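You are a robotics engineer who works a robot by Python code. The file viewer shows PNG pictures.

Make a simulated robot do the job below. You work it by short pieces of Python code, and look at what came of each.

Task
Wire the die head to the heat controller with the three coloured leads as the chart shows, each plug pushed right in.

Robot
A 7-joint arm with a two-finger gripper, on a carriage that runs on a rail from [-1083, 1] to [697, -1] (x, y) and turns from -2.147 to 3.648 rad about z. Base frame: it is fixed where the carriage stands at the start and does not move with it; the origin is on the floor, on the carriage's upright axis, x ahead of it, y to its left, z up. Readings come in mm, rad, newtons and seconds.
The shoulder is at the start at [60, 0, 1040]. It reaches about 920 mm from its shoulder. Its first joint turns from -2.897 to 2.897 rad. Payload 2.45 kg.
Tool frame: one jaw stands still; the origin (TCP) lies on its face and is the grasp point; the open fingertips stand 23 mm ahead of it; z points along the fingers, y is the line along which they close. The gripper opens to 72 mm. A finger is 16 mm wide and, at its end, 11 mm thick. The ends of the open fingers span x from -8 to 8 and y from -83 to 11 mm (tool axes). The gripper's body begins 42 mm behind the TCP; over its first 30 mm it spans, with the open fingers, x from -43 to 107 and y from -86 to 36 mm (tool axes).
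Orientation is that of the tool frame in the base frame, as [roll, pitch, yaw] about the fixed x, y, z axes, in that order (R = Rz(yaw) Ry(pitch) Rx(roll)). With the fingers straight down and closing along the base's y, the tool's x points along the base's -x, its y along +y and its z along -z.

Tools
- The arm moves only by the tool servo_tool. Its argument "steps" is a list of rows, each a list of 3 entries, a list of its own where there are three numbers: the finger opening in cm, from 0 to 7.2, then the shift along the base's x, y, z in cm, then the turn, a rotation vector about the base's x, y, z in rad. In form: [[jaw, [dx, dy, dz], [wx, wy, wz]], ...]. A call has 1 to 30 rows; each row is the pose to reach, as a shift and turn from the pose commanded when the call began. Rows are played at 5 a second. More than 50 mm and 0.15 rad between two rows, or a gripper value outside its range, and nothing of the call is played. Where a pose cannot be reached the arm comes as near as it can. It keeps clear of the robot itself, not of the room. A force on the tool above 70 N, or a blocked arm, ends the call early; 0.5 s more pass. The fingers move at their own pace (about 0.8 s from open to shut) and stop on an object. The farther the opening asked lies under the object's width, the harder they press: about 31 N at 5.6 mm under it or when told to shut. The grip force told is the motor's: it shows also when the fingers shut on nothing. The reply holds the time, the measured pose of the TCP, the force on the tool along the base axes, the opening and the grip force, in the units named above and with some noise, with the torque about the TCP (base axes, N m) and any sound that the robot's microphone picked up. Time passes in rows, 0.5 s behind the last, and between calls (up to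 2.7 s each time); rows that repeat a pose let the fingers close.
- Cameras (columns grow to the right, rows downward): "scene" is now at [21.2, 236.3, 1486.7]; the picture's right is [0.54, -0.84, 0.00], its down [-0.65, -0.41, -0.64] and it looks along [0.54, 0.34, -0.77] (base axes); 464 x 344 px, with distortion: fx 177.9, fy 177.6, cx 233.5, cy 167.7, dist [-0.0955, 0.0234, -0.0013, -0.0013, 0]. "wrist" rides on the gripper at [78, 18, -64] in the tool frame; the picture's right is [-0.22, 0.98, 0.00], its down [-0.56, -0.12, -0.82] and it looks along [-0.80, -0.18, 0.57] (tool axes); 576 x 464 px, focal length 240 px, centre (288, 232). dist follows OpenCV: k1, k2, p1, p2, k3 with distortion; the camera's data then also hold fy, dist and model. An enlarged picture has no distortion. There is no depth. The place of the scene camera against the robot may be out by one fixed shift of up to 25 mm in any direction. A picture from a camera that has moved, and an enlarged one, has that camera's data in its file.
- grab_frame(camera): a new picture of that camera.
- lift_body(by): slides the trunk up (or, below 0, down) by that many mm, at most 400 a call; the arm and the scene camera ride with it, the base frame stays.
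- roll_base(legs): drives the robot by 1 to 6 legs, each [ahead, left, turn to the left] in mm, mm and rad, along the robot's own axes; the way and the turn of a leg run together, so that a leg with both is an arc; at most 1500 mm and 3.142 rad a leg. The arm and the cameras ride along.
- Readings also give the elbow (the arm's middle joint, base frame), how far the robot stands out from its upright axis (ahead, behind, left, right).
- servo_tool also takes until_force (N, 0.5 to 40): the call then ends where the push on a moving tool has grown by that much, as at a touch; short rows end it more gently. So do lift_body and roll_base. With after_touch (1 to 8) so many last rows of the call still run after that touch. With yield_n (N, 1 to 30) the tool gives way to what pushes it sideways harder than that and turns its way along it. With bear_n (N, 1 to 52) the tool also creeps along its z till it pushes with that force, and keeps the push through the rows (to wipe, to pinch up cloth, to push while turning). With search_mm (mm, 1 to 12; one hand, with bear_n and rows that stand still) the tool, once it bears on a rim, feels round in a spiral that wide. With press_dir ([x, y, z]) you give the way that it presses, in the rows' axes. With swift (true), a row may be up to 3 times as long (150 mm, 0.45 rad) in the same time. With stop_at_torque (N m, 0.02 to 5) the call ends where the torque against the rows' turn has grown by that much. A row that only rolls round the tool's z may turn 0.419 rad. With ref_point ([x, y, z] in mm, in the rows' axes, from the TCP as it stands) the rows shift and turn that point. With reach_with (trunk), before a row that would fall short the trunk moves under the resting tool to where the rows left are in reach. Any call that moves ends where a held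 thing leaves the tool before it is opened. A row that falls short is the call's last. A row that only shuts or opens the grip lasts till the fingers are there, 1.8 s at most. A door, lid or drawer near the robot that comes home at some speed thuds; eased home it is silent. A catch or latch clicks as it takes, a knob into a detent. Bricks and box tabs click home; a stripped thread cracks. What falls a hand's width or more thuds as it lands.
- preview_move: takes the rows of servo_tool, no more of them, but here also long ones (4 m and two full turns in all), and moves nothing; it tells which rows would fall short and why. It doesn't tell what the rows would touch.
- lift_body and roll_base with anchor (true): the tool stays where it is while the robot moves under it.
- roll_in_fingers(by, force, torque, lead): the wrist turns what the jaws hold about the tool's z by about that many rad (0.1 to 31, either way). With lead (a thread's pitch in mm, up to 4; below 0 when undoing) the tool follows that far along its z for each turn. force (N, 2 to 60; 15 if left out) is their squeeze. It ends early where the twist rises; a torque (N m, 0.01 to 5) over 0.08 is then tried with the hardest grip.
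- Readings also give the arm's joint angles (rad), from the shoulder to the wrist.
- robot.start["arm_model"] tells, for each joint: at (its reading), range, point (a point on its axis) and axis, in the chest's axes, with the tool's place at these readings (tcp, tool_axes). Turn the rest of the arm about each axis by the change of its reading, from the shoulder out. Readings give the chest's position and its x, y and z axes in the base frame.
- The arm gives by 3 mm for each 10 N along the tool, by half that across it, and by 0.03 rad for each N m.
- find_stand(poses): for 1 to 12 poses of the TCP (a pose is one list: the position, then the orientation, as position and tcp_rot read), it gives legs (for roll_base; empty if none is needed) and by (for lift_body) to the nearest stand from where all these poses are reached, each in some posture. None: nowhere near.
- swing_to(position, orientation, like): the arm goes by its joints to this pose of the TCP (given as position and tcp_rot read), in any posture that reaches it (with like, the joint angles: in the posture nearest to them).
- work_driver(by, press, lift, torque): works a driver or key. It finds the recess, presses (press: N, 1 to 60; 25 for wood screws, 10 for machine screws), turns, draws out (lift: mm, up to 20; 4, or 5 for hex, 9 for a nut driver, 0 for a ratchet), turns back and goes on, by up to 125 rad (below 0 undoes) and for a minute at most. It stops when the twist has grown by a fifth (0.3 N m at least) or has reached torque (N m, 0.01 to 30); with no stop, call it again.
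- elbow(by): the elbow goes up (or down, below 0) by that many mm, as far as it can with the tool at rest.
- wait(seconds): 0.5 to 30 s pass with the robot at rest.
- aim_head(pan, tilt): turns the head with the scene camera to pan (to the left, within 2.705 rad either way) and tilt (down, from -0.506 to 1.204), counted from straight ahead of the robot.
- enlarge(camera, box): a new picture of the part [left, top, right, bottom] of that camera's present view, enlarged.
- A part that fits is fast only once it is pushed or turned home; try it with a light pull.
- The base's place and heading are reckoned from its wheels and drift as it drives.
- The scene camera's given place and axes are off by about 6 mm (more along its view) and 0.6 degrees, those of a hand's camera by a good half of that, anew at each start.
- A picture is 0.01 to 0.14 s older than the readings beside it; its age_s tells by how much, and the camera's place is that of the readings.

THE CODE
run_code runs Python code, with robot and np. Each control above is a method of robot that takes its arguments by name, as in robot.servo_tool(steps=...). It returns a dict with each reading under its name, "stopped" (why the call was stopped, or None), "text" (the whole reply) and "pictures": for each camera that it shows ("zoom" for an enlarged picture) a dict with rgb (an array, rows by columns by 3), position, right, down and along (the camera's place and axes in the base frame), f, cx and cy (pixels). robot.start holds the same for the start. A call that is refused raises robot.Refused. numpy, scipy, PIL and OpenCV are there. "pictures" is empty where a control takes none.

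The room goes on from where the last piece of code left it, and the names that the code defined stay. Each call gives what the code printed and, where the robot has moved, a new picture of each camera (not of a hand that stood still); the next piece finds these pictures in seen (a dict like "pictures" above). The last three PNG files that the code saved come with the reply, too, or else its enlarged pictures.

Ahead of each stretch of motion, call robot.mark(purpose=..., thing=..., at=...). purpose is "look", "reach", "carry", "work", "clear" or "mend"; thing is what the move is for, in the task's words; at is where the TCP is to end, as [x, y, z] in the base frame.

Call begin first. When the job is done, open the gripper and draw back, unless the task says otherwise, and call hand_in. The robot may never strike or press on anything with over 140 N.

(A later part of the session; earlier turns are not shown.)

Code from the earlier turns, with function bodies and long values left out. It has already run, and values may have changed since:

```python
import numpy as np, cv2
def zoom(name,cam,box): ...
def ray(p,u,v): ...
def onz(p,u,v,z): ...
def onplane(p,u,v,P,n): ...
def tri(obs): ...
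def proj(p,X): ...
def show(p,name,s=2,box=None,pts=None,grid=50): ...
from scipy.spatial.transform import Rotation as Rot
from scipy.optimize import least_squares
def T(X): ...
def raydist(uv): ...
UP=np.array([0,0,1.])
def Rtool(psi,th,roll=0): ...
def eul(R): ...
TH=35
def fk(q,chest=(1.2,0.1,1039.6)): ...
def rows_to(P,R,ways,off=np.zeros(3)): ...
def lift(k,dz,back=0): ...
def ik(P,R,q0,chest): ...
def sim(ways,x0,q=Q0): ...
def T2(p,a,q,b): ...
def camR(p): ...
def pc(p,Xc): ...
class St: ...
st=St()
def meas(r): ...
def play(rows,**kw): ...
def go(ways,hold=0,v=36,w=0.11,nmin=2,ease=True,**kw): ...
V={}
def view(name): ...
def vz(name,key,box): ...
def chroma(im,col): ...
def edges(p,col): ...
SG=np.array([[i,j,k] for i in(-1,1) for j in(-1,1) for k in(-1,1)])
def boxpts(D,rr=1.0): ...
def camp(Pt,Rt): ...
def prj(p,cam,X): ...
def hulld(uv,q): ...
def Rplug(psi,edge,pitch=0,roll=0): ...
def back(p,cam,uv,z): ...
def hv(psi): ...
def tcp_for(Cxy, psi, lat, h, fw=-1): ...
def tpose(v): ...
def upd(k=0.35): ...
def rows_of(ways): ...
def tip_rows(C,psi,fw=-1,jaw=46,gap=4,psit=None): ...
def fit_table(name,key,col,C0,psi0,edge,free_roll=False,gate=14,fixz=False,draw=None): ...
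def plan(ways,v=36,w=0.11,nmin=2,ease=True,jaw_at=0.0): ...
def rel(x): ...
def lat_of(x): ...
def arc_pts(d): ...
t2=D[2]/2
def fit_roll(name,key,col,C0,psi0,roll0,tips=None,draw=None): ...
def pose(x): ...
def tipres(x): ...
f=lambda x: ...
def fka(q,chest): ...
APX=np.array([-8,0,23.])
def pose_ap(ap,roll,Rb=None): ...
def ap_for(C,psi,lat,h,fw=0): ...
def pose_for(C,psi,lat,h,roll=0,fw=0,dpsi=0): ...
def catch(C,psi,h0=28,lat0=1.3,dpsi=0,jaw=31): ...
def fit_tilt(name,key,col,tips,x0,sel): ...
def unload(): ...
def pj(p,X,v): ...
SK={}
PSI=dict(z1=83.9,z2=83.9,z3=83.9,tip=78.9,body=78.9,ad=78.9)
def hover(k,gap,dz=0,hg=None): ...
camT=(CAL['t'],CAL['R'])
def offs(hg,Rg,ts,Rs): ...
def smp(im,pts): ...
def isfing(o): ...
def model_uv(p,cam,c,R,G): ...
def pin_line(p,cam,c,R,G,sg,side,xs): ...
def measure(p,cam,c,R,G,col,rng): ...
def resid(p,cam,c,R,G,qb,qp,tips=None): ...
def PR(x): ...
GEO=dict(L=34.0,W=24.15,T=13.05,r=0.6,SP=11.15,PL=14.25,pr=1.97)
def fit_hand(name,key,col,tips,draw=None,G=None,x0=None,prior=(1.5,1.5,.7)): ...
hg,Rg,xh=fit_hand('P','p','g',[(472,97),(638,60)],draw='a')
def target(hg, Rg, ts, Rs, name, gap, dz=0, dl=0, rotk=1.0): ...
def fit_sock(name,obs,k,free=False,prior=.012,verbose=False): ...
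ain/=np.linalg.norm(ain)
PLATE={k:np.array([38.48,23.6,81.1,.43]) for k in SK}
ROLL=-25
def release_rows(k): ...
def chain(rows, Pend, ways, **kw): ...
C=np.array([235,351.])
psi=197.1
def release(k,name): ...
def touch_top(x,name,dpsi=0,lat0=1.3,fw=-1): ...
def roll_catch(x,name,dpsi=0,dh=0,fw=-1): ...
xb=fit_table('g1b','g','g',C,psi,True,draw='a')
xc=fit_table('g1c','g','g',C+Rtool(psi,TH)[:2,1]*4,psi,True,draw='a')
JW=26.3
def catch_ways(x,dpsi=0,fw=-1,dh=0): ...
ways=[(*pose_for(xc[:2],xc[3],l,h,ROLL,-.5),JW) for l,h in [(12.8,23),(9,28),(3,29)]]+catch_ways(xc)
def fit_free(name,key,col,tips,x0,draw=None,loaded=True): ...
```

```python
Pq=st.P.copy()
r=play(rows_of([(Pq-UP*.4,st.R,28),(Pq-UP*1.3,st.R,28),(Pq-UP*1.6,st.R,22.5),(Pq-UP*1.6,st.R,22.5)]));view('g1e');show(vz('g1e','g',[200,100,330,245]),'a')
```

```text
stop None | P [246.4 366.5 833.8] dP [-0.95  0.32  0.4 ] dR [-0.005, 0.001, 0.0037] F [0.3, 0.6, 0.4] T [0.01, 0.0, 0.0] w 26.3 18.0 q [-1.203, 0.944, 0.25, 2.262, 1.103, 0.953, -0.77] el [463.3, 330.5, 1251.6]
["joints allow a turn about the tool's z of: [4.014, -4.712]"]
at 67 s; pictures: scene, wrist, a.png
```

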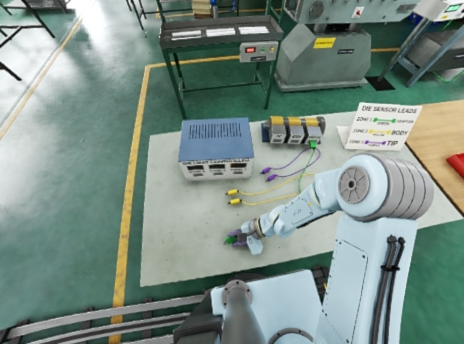

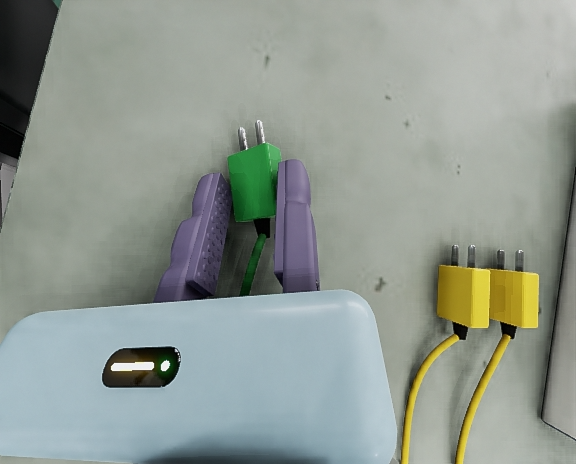

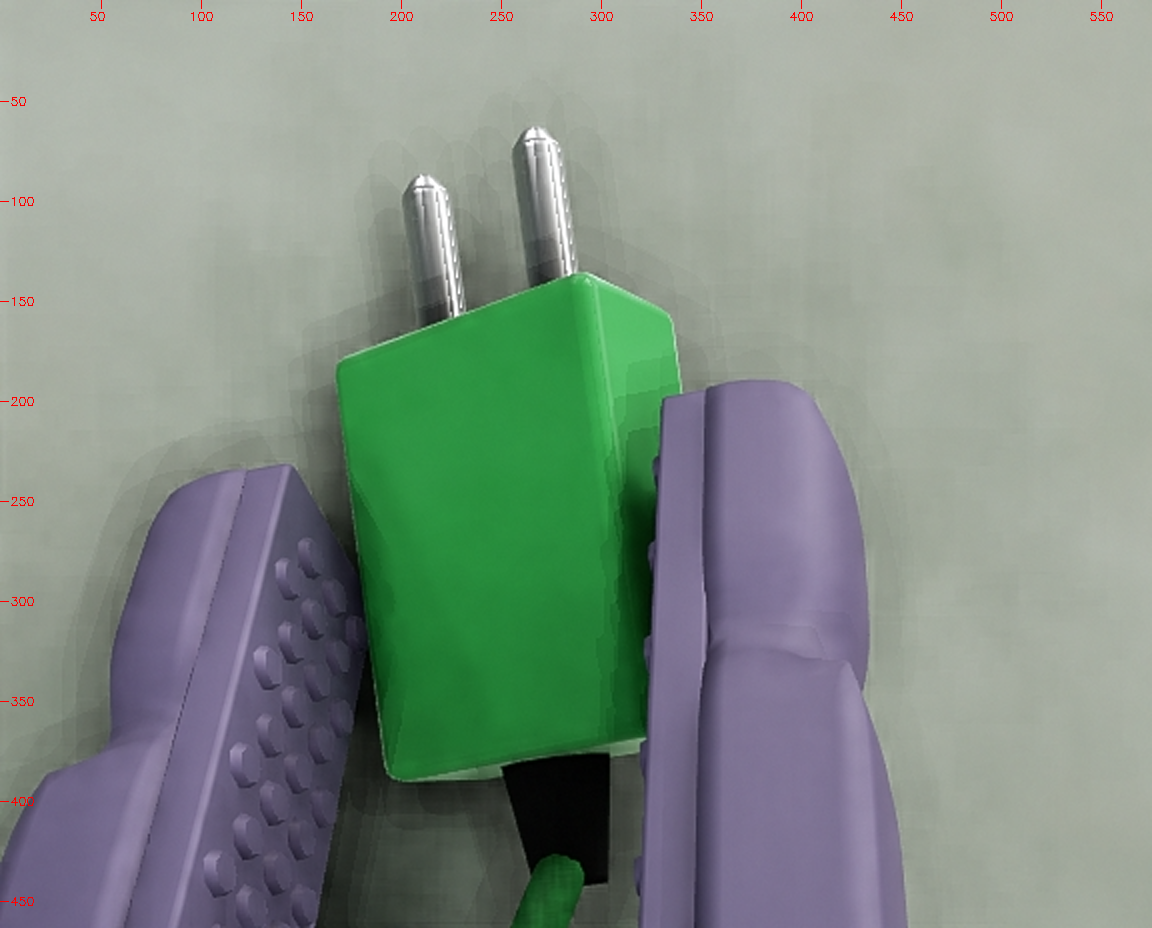

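```python
xf=fit_free('g1e','g','g',[(422,179),(535,131)],[233,358,815,197,0,46])
def flatten(psi,name,drop=14.7,side=7,jaw=22.5,psi_end=None):
    ap0=st.P+st.R@APX;lat_=Rtool(psi,TH)[:,1];Rb=st.R.copy();Re=Rtool(psi if psi_end is None else psi_end,TH);rv=Rot.from_matrix(Re@Rb.T).as_rotvec();ways=[]
    for s_ in (.1,.25,.42,.6,.77,.9,1,1):
        R_=Rot.from_rotvec(rv*s_).as_matrix()@Rb;ways.append((ap0+lat_*side*np.sin(s_*np.pi/2)-UP*drop*s_-R_@APX,R_,jaw))
    robot.mark(purpose='work',thing=name+', pressed flat so its pins match the socket',at=list(map(float,ways[-1][0])))
    return play(rows_of(ways))
r=flatten(xc[3],'second green lead plug',drop=14.5);view('g1f');show(vz('g1f','p',[205,105,300,230]),'a')
```

```text
pose [232.89 356.98 815.06 196.96  -0.29  46.15] low 802.18 tipres [ 0.73 -0.37  0.02 -0.34]
fixed apex in plug [-1.46 10.34  8.76] h 13.72
moving apex in plug [ -1.33 -14.52   0.15] h 2.72
stop None | P [245.  380.5 823.2] dP [ 1.97 -0.4   2.45] dR [-0.0023, 0.0025, -0.0011] F [2.7, 0.5, 4.9] T [-0.15, -0.05, 0.05] w 24.4 11.3 q [-1.395, 0.955, 0.093, 2.084, 0.768, 1.103, -0.14] el [402.0, 347.5, 1241.7]
["joints allow a turn about the tool's z of: [2.269, -4.712]"]
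at 69 s; pictures: scene, wrist, a.png
```

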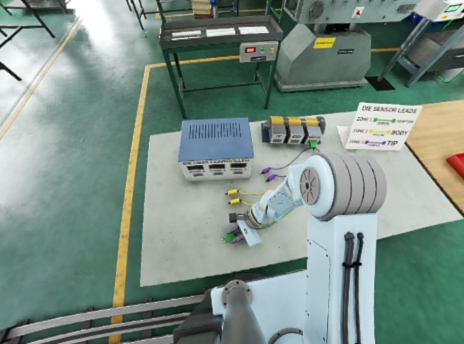

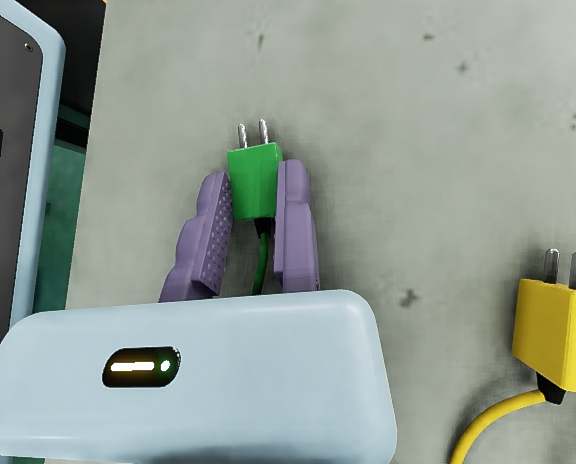

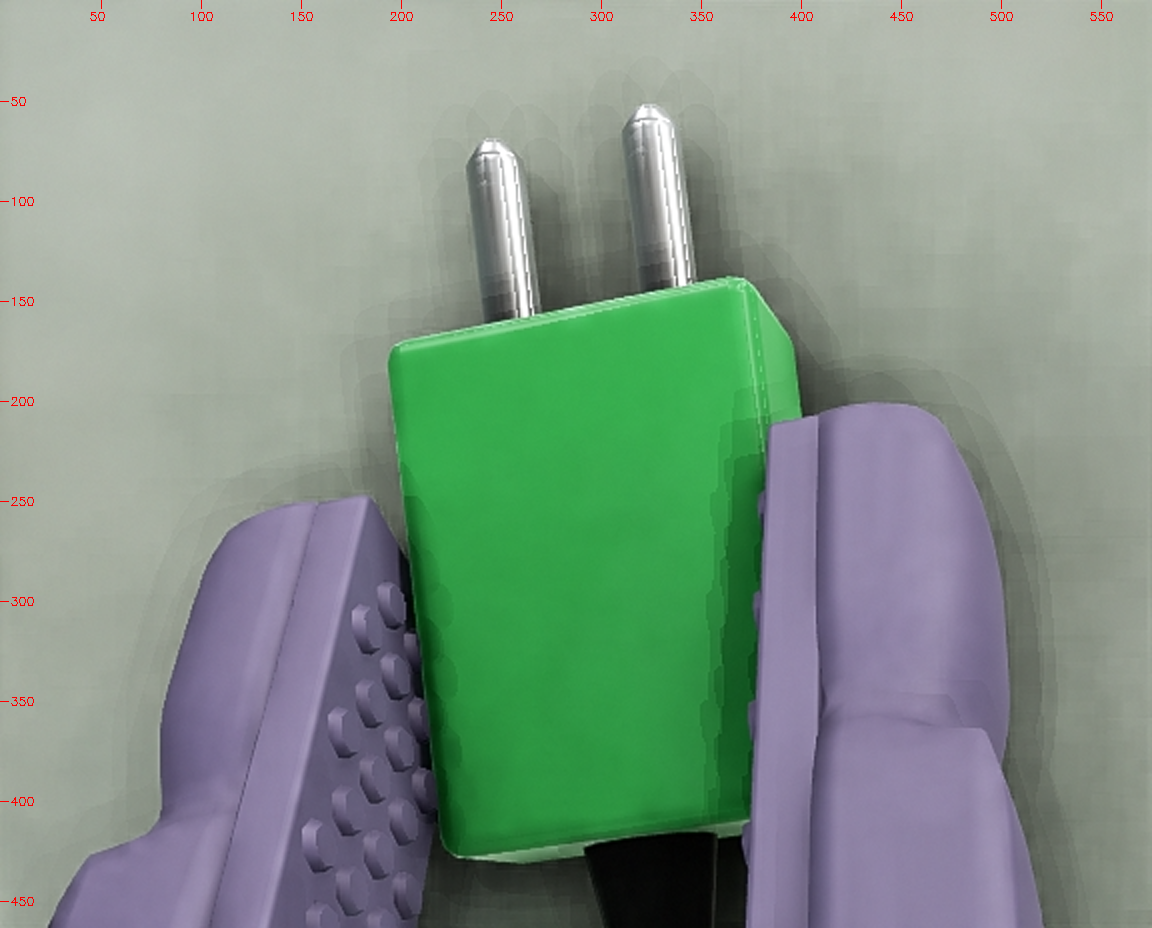

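```python
hg1,Rg1,xh1=fit_hand('g1f','p','g',[(491,143),(649,109)],x0=xh,prior=(3,2,.7));print(xh)
HG=xh[:3].copy()
dS=np.array([663.2,697.5,856.2])-np.array([668.23,700.94,857.71])
for k_ in ('z1','z2','z3'): SK[k_]=SK[k_]+dS*[.3,.5,1]
print(SK)
def carry_rows(ways,extra_down=0,**kw):
    first=rows_of([(st.P-UP*extra_down,st.R,st.j),(st.P-UP*extra_down,st.R,10)]) if extra_down else [[1.0,[0,0,0],[0,0,0]]]
    return first+plan(ways,**kw)
Ph,Rh=hover('z1',28,dz=1)
ways=[(st.P+UP*25,st.R,10,14),([205,420,890],Rtool(160,TH),10),([150,490,890],Rtool(105,TH),10),(Ph,Rh,10,20)]
rows=carry_rows(ways,v=36,w=.125);print(len(rows),Ph,robot.preview_move(steps=rows[:30])['text'])
```

```text
hand [ -1.75 -11.5   20.4   -2.82  -0.91  -0.84] 121 58 med 0.49 tip [ 16.58 -11.06  45.7 ] tipres [ 0.49 -1.42 -0.15 -2.19]
[ -1.87 -11.86  20.5   -2.92  -2.52  -0.32]
{'z1': array([141.23, 614.5 , 856.2 ]), 'z2': array([221.5 , 605.88, 856.2 ]), 'z3': array([301.77, 597.24, 856.2 ]), 'tip': array([504.45, 729.8 , 856.2 ]), 'body': array([583.83, 713.65, 856.2 ]), 'ad': array([663.2, 697.5, 856.2])}
24 [145.05 538.62 870.48] every row is in reach
at 69 s; pictures: scene, wrist
```

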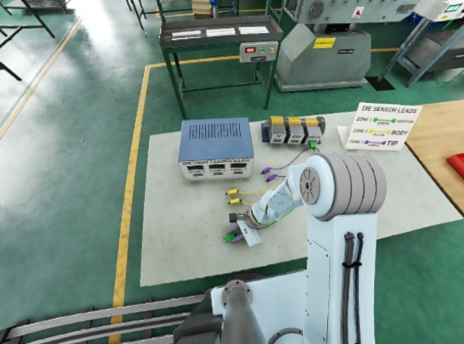

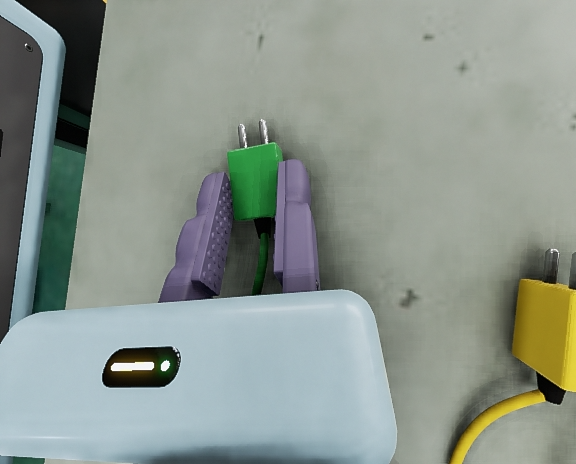

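```python
robot.mark(purpose='carry',thing='green lead plug to ZONE 1',at=list(map(float,Ph)))
play(rows);upd(.6);view('z1a');show(vz('z1a','s',[190,30,290,120]),'a');show(vz('z1a','p',[205,105,300,230]),'b');show(vz('z1a','n',[320,0,576,100]),'c')
```

```text
stop None | P [145.9 538.  870.8] dP [ 0.85 -0.62  0.32] dR [0.0053, 0.0015, -0.0034] F [0.2, 0.6, -0.4] T [0.02, -0.01, 0.0] w 23.4 29.3 q [-1.203, 1.623, 1.429, 2.054, 1.241, -2.105, 2.512] el [453.9, 390.6, 1009.6]
["joints allow a turn about the tool's z of: [0.698, -5.934]"]
at 76 s; pictures: scene, wrist, a.png, b.png, c.png
```

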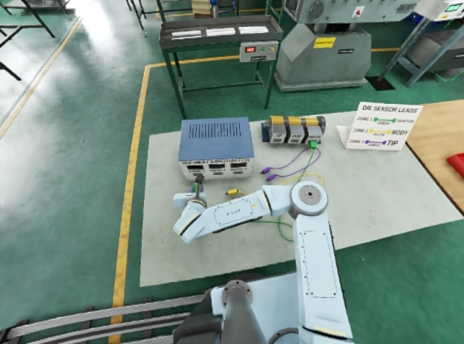

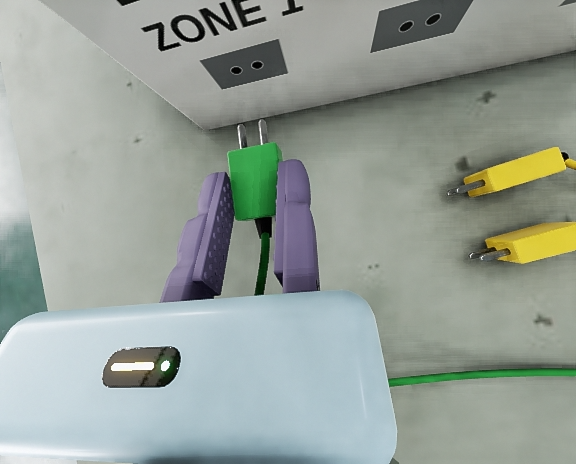

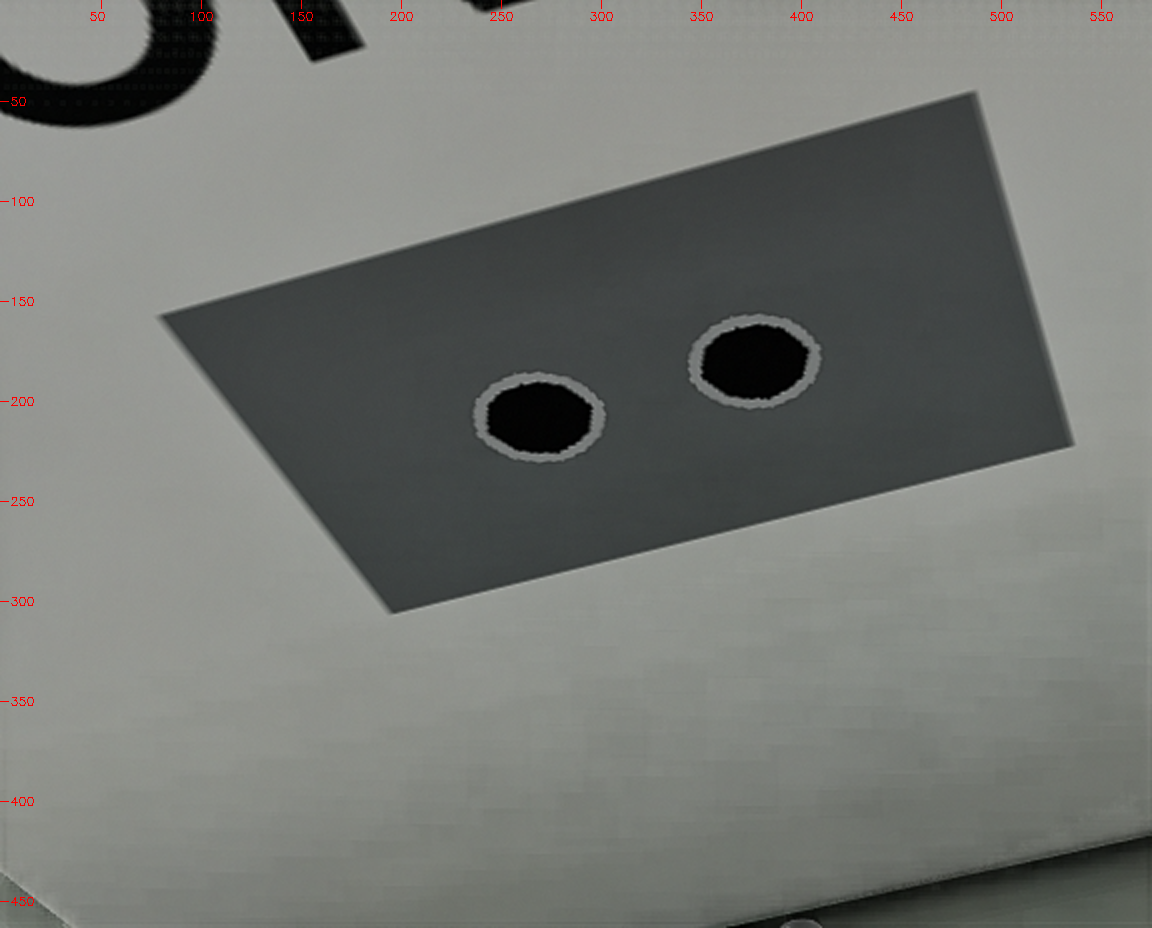

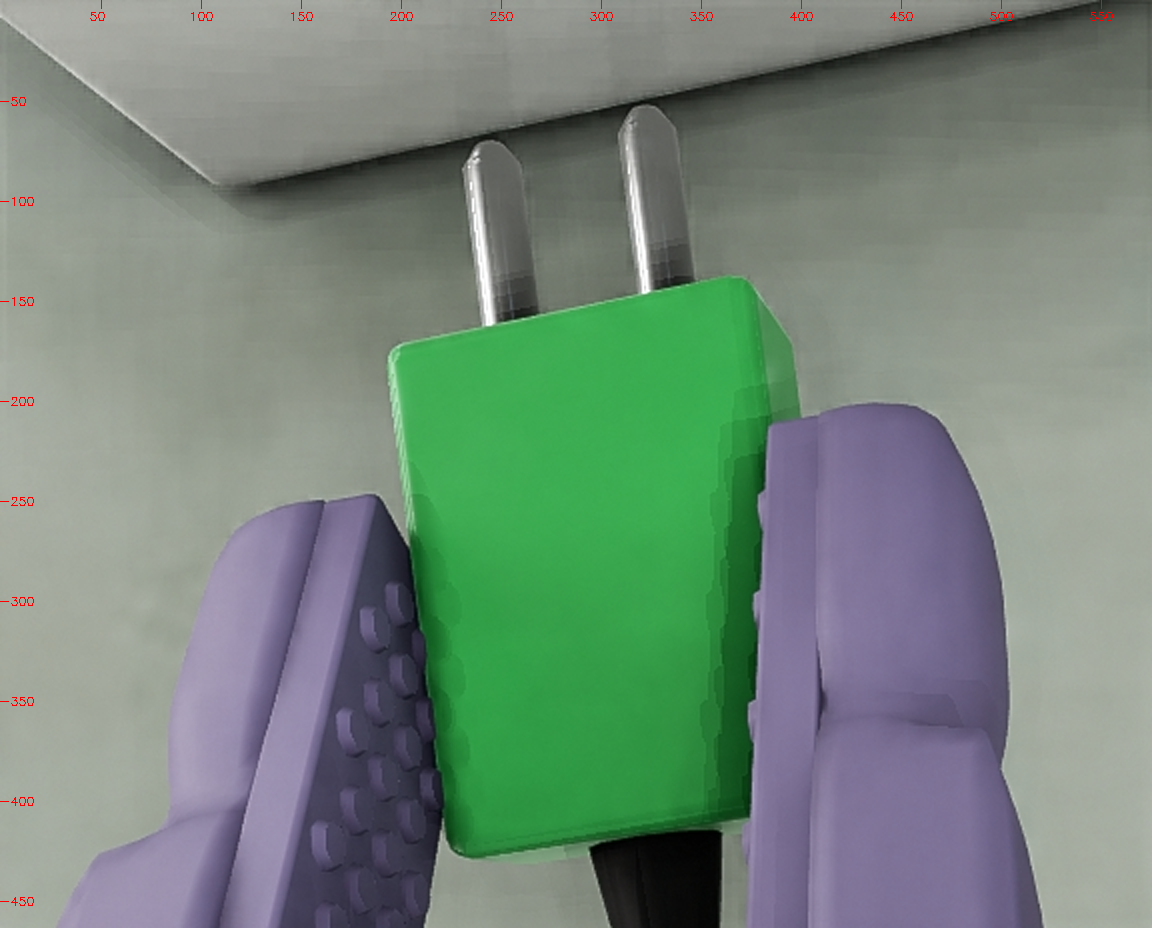

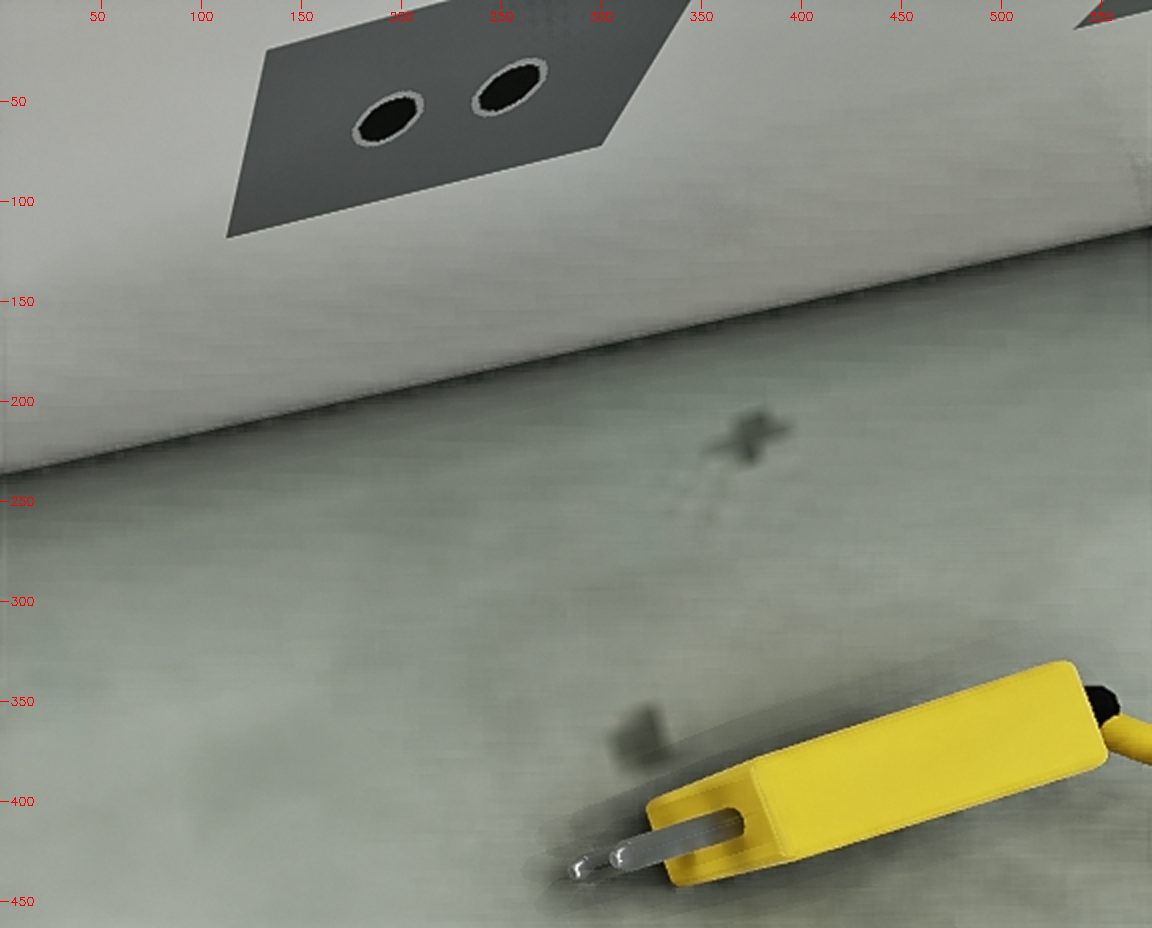

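```python
hg,Rg,xh1=fit_hand('z1a','p','g',[(489,145),(645,110)],x0=xh)
ob=[('s',0,'TL',(157,316)),('s',0,'TR',(977,90)),('s',0,'BR',(1075,446)),('s',0,'BL',(391,614)),('s',0,'a',(539,417)),('s',0,'b',(755,361)),
('n',1,'TL',(266,50)),('n',1,'BR',(601,146)),('n',1,'BL',(226,238)),('n',1,'a',(388,118)),('n',1,'b',(509,86)),('n',2,'BL',(1073,29))]
ts,Rs,xs=fit_sock('z1a',ob,'z1',free=True,verbose=True);offs(hg,Rg,ts,Rs)
```

```text
hand [ -2.15 -11.72  20.85  -3.75  -1.79  -0.72] 138 54 med 0.47 tip [ 16.57 -11.36  45.87] tipres [-0.15 -2.23 -0.47 -3.2 ]
sock tool [ 31.3  -10.69  70.32] rot deg [-0.05 -0.47 -0.21] [38.51 23.69 80.97  0.18] world [143.15 614.58 856.31] maxres 1.5
[[-0.15 -0.41 -0.22 -0.31  0.59  0.47  0.34  0.47 -0.18 -0.36 -0.11 -0.06]
 [-0.03  0.13 -0.14  0.39 -0.23 -0.22 -0.21 -0.37  0.13  0.24  0.47 -0.05]]
tip in socket frame (in, left, up) [-28.44   0.64   2.07] rot deg [-3.61 -1.55 -0.67]
at 76 s; pictures: none, as the robot has not moved
```

```python
BIAS_R=Rot.from_rotvec(np.radians([-2.2,-1.0,0])).as_matrix();BIAS_UP=1.9
def target(hg,Rg,ts,Rs,name,gap,rotk=.8):
    Pt=V[name]['Pc'];Rt_=V[name]['Rc'];Sw=Pt+Rt_@ts;Rsw=Rt_@Rs
    Rn_=Rot.from_rotvec(Rot.from_matrix(Rsw@BIAS_R@(Rt_@Rg).T).as_rotvec()*rotk).as_matrix()@Rt_
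    tip=hg+Rg@np.array([GEO['L']/2+GEO['PL'],0,0])
    return Sw+Rsw@np.array([-gap,-.2,BIAS_UP])-Rn_@tip,Rn_,Rsw
def auto_plate(name,key,k,ts,Rs,i=0):
    # holes as dark blobs near where they are expected, plate corners from its edges
    p=V[name]['z'][key];im=cv2.GaussianBlur(p['rgb'].astype(float),(0,0),.7);w_,h_,pitch,ox=PLATE[k]
    cs=prj(p,camT,np.array([[0,w_/2,h_/2],[0,-w_/2,h_/2],[0,-w_/2,-h_/2],[0,w_/2,-h_/2]])@Rs.T+ts-Rs[:,1]*i*pitch)
    for rng in (16,5):
        L_=[]
        for a,b in zip(cs,np.roll(cs,-1,0)):
            t=(b-a)/np.linalg.norm(b-a);n=np.array([t[1],-t[0]]);n*=np.sign(n@(a-cs.mean(0)));tt=np.arange(-rng,rng+.01,.25);E_=[]
            for s_ in np.linspace(.08,.92,40):
                q=a+(b-a)*s_;g_=smp(im,q+tt[:,None]*n).mean(1);dg=g_[6:]-g_[:-6];j=dg.argmax()
                if dg[j]>15:E_.append(q+tt[j+3]*n)
            E_=np.array(E_);best=None
            for u in range(len(E_)):
                for v_ in range(u+6,len(E_),2):
                    t=E_[v_]-E_[u];t/=np.linalg.norm(t);dd=np.abs((E_-E_[u])@np.array([t[1],-t[0]]));m=dd<.6
                    if best is None or m.sum()>best.sum():best=m
            m0=E_[best].mean(0);t=np.linalg.svd(E_[best]-m0)[2][0];L_.append(np.r_[t[1],-t[0],-(t[1]*m0[0]-t[0]*m0[1])])
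        X=np.array([np.cross(L_[j-1],L_[j]) for j in range(4)]);cs=X[:,:2]/X[:,2:]
    return [(key,i,f,tuple(c_*2-.5)) for f,c_ in zip(('TL','TR','BR','BL'),cs)]
print(auto_plate('z1a','s','z1',ts,Rs))
for k_ in ('z1','z2','z3'): PLATE[k_]=np.array([38.5,23.65,81.0,.2])
def near(k,name0,name1,thing,gap=4):
    global ts,Rs
    Pn,Rn_,Rsw=target(hg,Rg,ts,Rs,name0,gap);Sw=V[name0]['Pc']+V[name0]['Rc']@ts
    robot.mark(purpose='carry',thing=thing,at=list(map(float,Pn)))
    go([(Pn,Rn_,10)],v=9,nmin=3);view(name1);vz(name1,'s',[195,75,305,165])
    ts0=st.R.T@(Sw-st.P);Rs0=st.R.T@Rsw
    ob=auto_plate(name1,'s',k,ts0,Rs0);show(V[name1]['z']['s'],'a',pts=[np.array(o[3])/2-.25 for o in ob])
    ts,Rs,xs=fit_sock(name1,ob,k,prior=.005);offs(hg,Rg,ts,Rs)
SK['z1']=np.array([143.15,614.58,856.3]);PSI['z1']=PSI['z2']=PSI['z3']=83.7
near('z1','z1a','z1b','green lead plug to ZONE 1')
```

```text
[('s', 0, 'TL', (np.float64(158.90238648896005), np.float64(314.86372267835674))), ('s', 0, 'TR', (np.float64(975.3697228154944), np.float64(89.83312726919112))), ('s', 0, 'BR', (np.float64(1074.0693746206107), np.float64(445.3416918323276))), ('s', 0, 'BL', (np.float64(391.65649218845556), np.float64(613.8471551140468)))]
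stop None | P [150.  563.3 870.9] dP [0.23 0.69 0.08] dR [-0.0004, -0.0037, -0.0055] F [-0.4, 0.4, 0.2] T [0.0, 0.02, -0.02] w 23.4 29.1 q [-1.187, 1.63, 1.454, 1.986, 1.182, -1.991, 2.391] el [462.4, 390.8, 1007.1]
["joints allow a turn about the tool's z of: [0.873, -5.934]"]
sock tool [ 16.52 -11.45  49.71] rot deg [-0.14 -0.27 -0.12] [38.5  23.65 81.    0.2 ] world [143.2  613.67 855.82] maxres 0.9
tip in socket frame (in, left, up) [-3.07 -0.17  2.27] rot deg [-2.53 -1.25 -0.14]
at 77 s; pictures: scene, wrist, a.png
```

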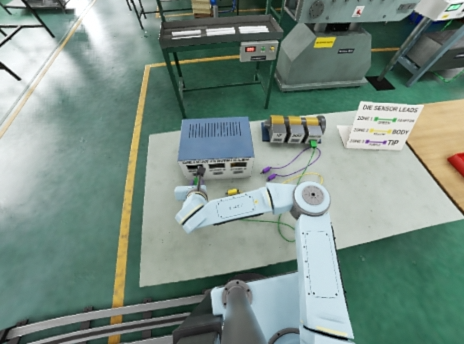

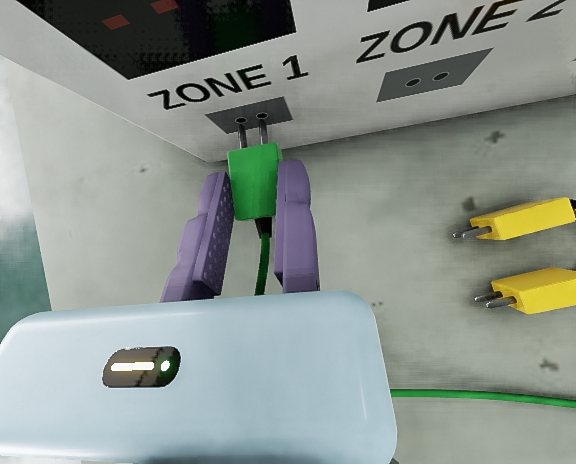

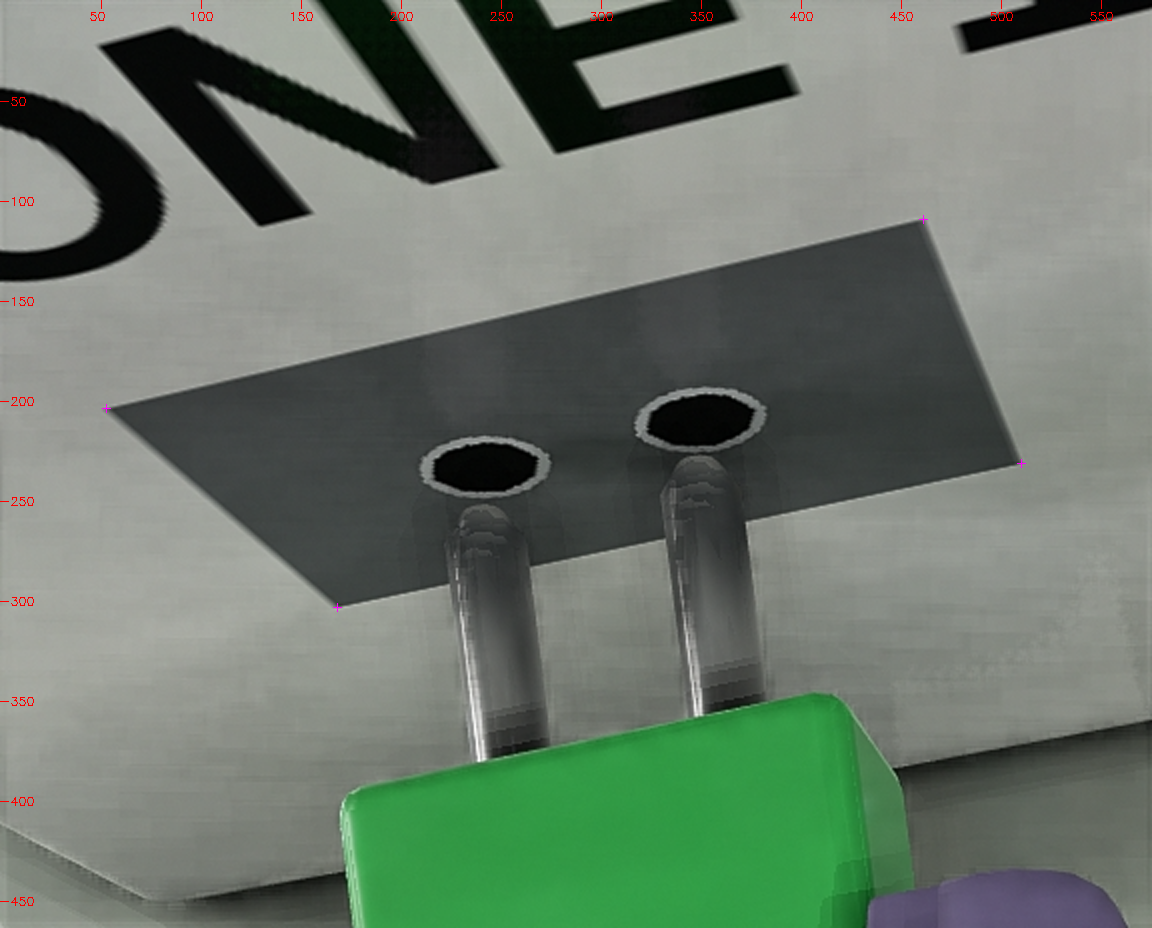

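```python
def push(k,name0,name1,thing):
    global ain
    tip=hg+Rg@np.array([GEO['L']/2+GEO['PL'],0,0]);e=Rs.T@(tip-ts);seat=13.56-e[0]
    ain=hv(PSI[k]);lft=np.cross(UP,ain);base=st.P-lft*(e[1]+.2)-UP*(e[2]-BIAS_UP)
    ss=list(np.arange(1.5,seat+9.1,1.7))
    ways=[(base+ain*s_-UP*(np.clip((s_-seat+8)*.1,0,.5)+max(0,s_-seat-2)*.25),st.R,10) for s_ in ss]
    robot.mark(purpose='work',thing=thing,at=list(map(float,base+ain*seat)))
    Pq=meas(st.last)[0];r=play(rows_of(ways),until_force=22);print('seat',round(seat,1),'moved',round((meas(r)[0]-Pq)@ain,1));view(name1);show(vz(name1,'s',[190,90,300,200]),'a');return r
def pull(name,thing,d=4.0):
    Pq=st.P.copy();robot.mark(purpose='work',thing=thing+', light pull',at=list(map(float,Pq)))
    r=play(rows_of([(Pq-ain*s_+UP*.3,st.R,10) for s_ in (d*.4,d*.8,d,d,d)]));view(name);show(vz(name,'s',[190,90,300,200]),'b');return r
r=push('z1','z1b','z1c','green lead plug into ZONE 1')
```

```text
stop stopped in row 15: the force on the tool changed by as much as was asked; the commanded pose now lies on the row's line, as far along as the tool got | P [150.6 579.1 871.4] dP [0. 0. 0.] dR [0.0, 0.0, 0.0] F [-0.6, -3.3, 0.9] T [0.02, 0.01, -0.01] w 23.4 29.4 q [-1.187, 1.623, 1.452, 1.936, 1.152, -1.92, 2.33] el [458.8, 389.1, 1009.8]
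["joints allow a turn about the tool's z of: [0.873, -5.76]", 'heard: snap', "stopped in row 15: the force on the tool changed by as much as was asked; the commanded pose now lies on the row's line, as far along as the tool got"]
seat 16.7 moved 15.8
at 81 s; pictures: scene, wrist, a.png
```

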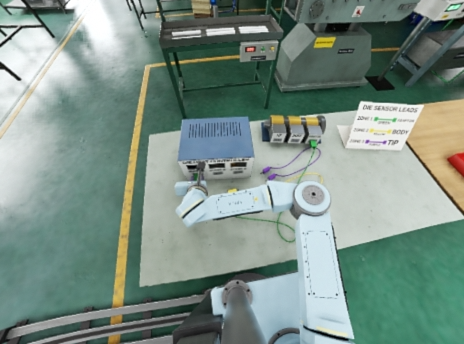

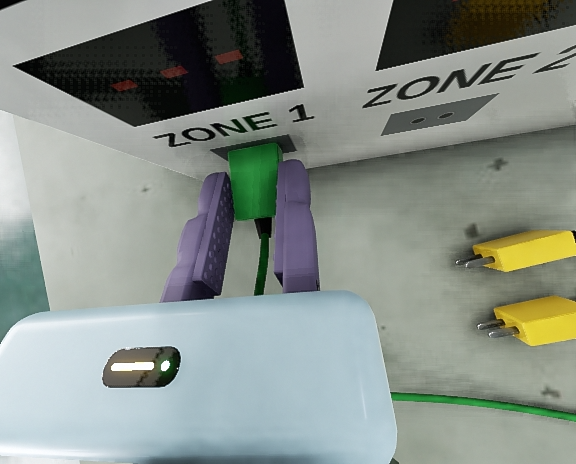

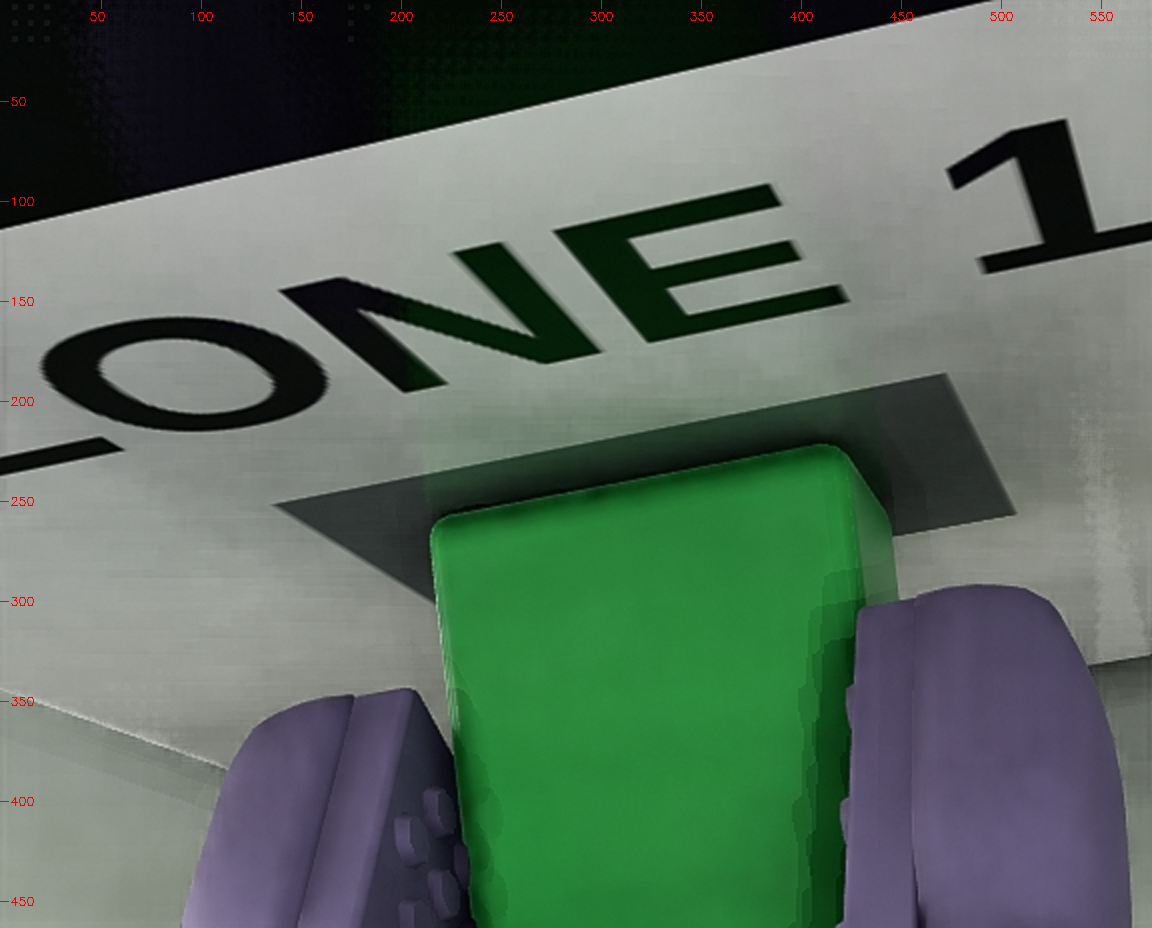

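```python
r=pull('z1d','green lead plug in ZONE 1',3.8)
```

```text
stop None | P [150.6 579.1 871.3] dP [ 0.42  3.78 -0.4 ] dR [0.0032, 0.0014, -0.0006] F [-0.6, 3.7, -0.9] T [0.07, -0.01, -0.01] w 23.4 29.4 q [-1.187, 1.621, 1.45, 1.937, 1.154, -1.923, 2.335] el [460.3, 390.8, 1010.9]
['mean force: [-0.73, 4.39, -0.82]', "joints allow a turn about the tool's z of: [0.873, -5.76]"]
at 82 s; pictures: scene, wrist, b.png
```

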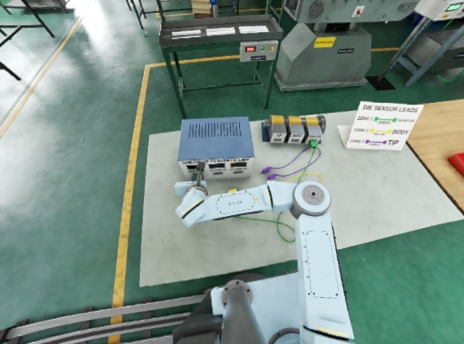

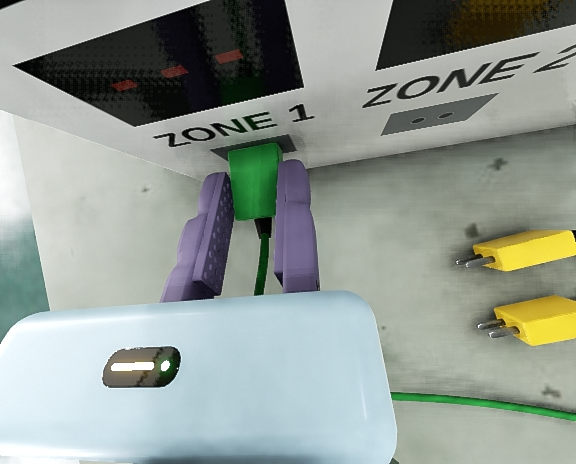

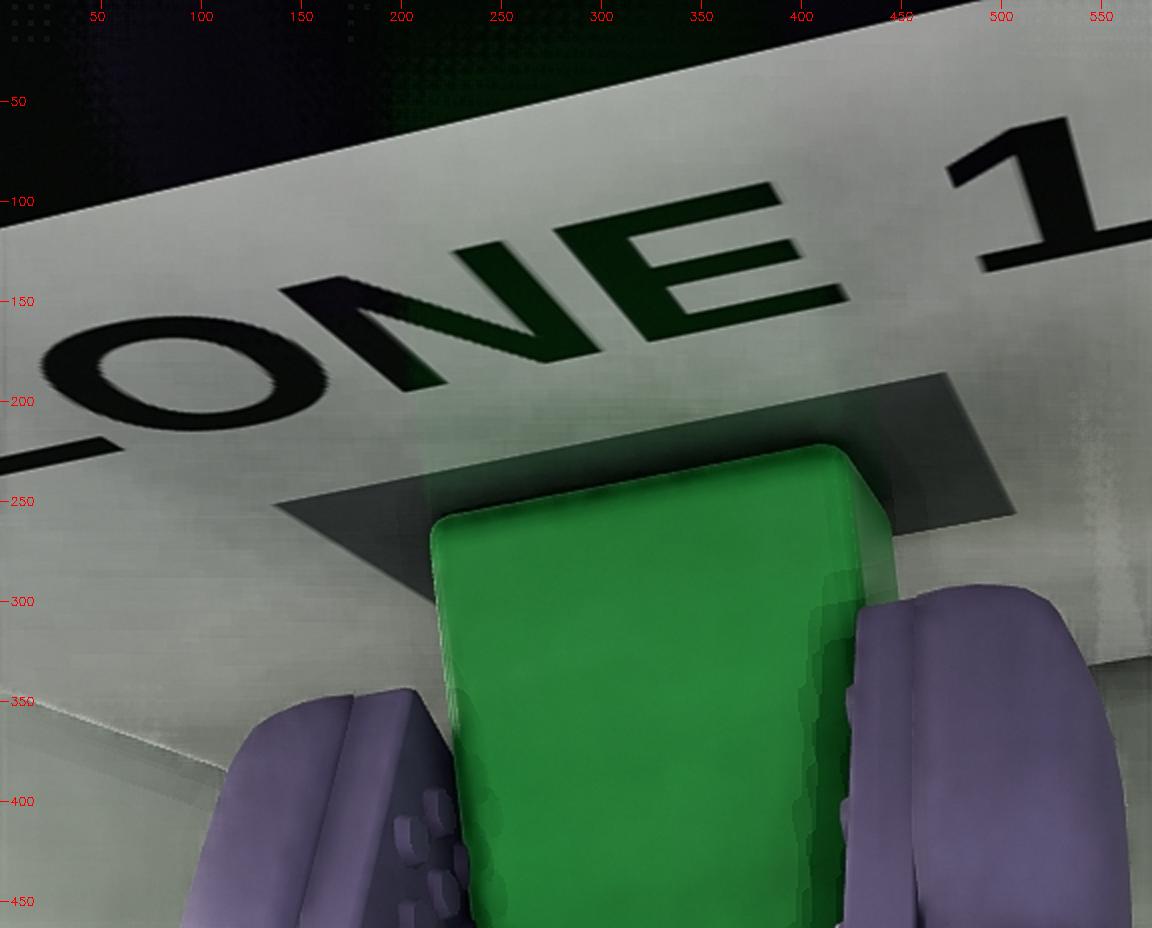

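```python
release('z1','green lead plug in ZONE 1')
e_=np.cross(hv(83.7),UP)
SK['z1']=np.array([143.2,614.2,856.1]);SK['z2']=SK['z1']+e_*81;SK['z3']=SK['z1']+e_*162
C=np.array([273.2,496.]);psi=184.2
Ph,Rh=pose_for(C,psi,1.3,42,ROLL,-22)
ways=[([215,500,945],Rtool(125,TH,-6),31),([300,490,905],Rtool(174,TH,-21),31),(Ph,Rh,31,22)]
rows=plan(ways,v=40,w=.13);print(len(rows),robot.preview_move(steps=rows)['text'])
q=np.array(st.last['joint angles']);ch=st.last['chest position']
for r_ in rows:
    q,e=ik(st.P+np.array(r_[1])*10,Rot.from_rotvec(r_[2]).as_matrix()@st.R,q,ch);print(q,fk(q,ch)[2][3])
```

```text
stop None | P [142.  539.6 932.9] dP [-0.04  1.61  1.2 ] dR [0.0032, 0.0014, -0.0006] F [-0.1, 0.1, 0.2] T [-0.02, 0.04, 0.0] w 35.5 0.0 q [-1.203, 1.475, 1.513, 2.061, 1.396, -2.068, 2.489] el [453.5, 392.2, 1067.4]
["joints allow a turn about the tool's z of: [0.524, -5.76]"]
18 every row is in reach
[-1.16  1.49  1.54  2.1   1.36 -2.02  2.4 ] [ 470.26  386.08 1061.6 ]
[-1.11  1.5   1.56  2.15  1.31 -1.96  2.29] [ 489.35  379.73 1055.65]
[-1.05  1.52  1.58  2.19  1.26 -1.88  2.15] [ 510.88  371.18 1048.5 ]
[-0.99  1.54  1.61  2.24  1.21 -1.78  2.  ] [ 534.1   360.14 1040.42]
[-0.92  1.57  1.63  2.27  1.17 -1.66  1.82] [ 558.13  346.52 1031.9 ]
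[-0.85  1.59  1.65  2.29  1.15 -1.53  1.63] [ 581.86  330.6  1023.79]
[-0.78  1.61  1.66  2.3   1.15 -1.39  1.42] [ 604.12  313.16 1017.37]
[-0.72  1.62  1.67  2.29  1.17 -1.23  1.19] [ 624.37  294.92 1013.33]
[-0.65  1.62  1.66  2.27  1.22 -1.08  0.93] [ 643.01  275.8  1010.81]
[-0.59  1.62  1.64  2.24  1.31 -0.93  0.64] [ 658.84  257.58 1011.63]
[-0.54  1.61  1.61  2.21  1.44 -0.79  0.33] [ 670.99  242.17 1015.64]
[-0.51  1.6   1.58  2.16  1.62 -0.71 -0.01] [ 679.13  230.82 1017.13]
[-0.49  1.63  1.58  2.12  1.81 -0.71 -0.32] [ 683.55  223.42 1006.15]
[-0.48  1.67  1.6   2.08  1.97 -0.77 -0.54] [684.64 219.12 987.83]
[-0.47  1.72  1.61  2.04  2.07 -0.85 -0.7 ] [683.37 217.13 970.36]
[-0.47  1.77  1.62  2.    2.14 -0.91 -0.81] [680.58 215.56 951.36]
[-0.47  1.81  1.62  1.97  2.18 -0.96 -0.91] [676.99 214.06 933.64]
[-0.48  1.85  1.61  1.95  2.2  -1.   -0.98] [673.39 213.   919.7 ]
at 84 s; pictures: scene, wrist
```

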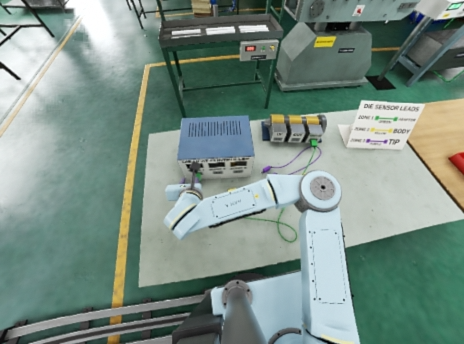

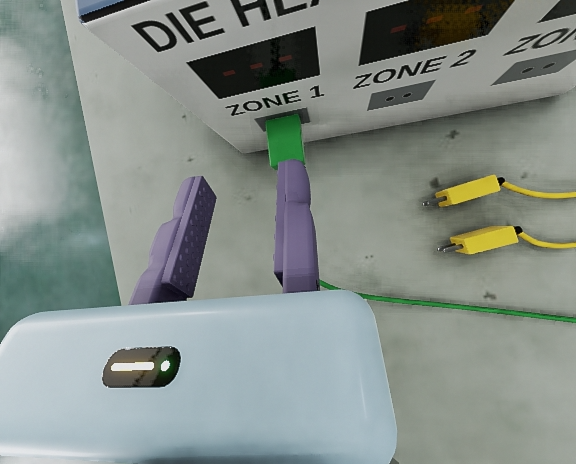

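```python
ways=[([210,495,948],Rtool(125,TH,-4),31),([300,485,925],Rtool(176,TH,-16),31)]
robot.mark(purpose='reach',thing='yellow lead plug',at=list(map(float,Ph)))
go(ways,v=40,w=.13);upd(.5);view('y2a');show(vz('y2a','g',[130,60,430,300]),'a')
```

```text
stop None | P [300.  483.8 922.7] dP [ 0.  -1.2 -2.3] dR [-0.0025, 0.0017, 0.0027] F [0.0, 0.1, -0.2] T [0.01, 0.01, 0.0] w 30.9 0.1 q [-0.494, 1.735, 1.698, 2.019, 2.178, -0.995, -0.59] el [678.9, 223.1, 966.5]
["joints allow a turn about the tool's z of: [4.363, -2.618]"]
at 87 s; pictures: scene, wrist, a.png
```

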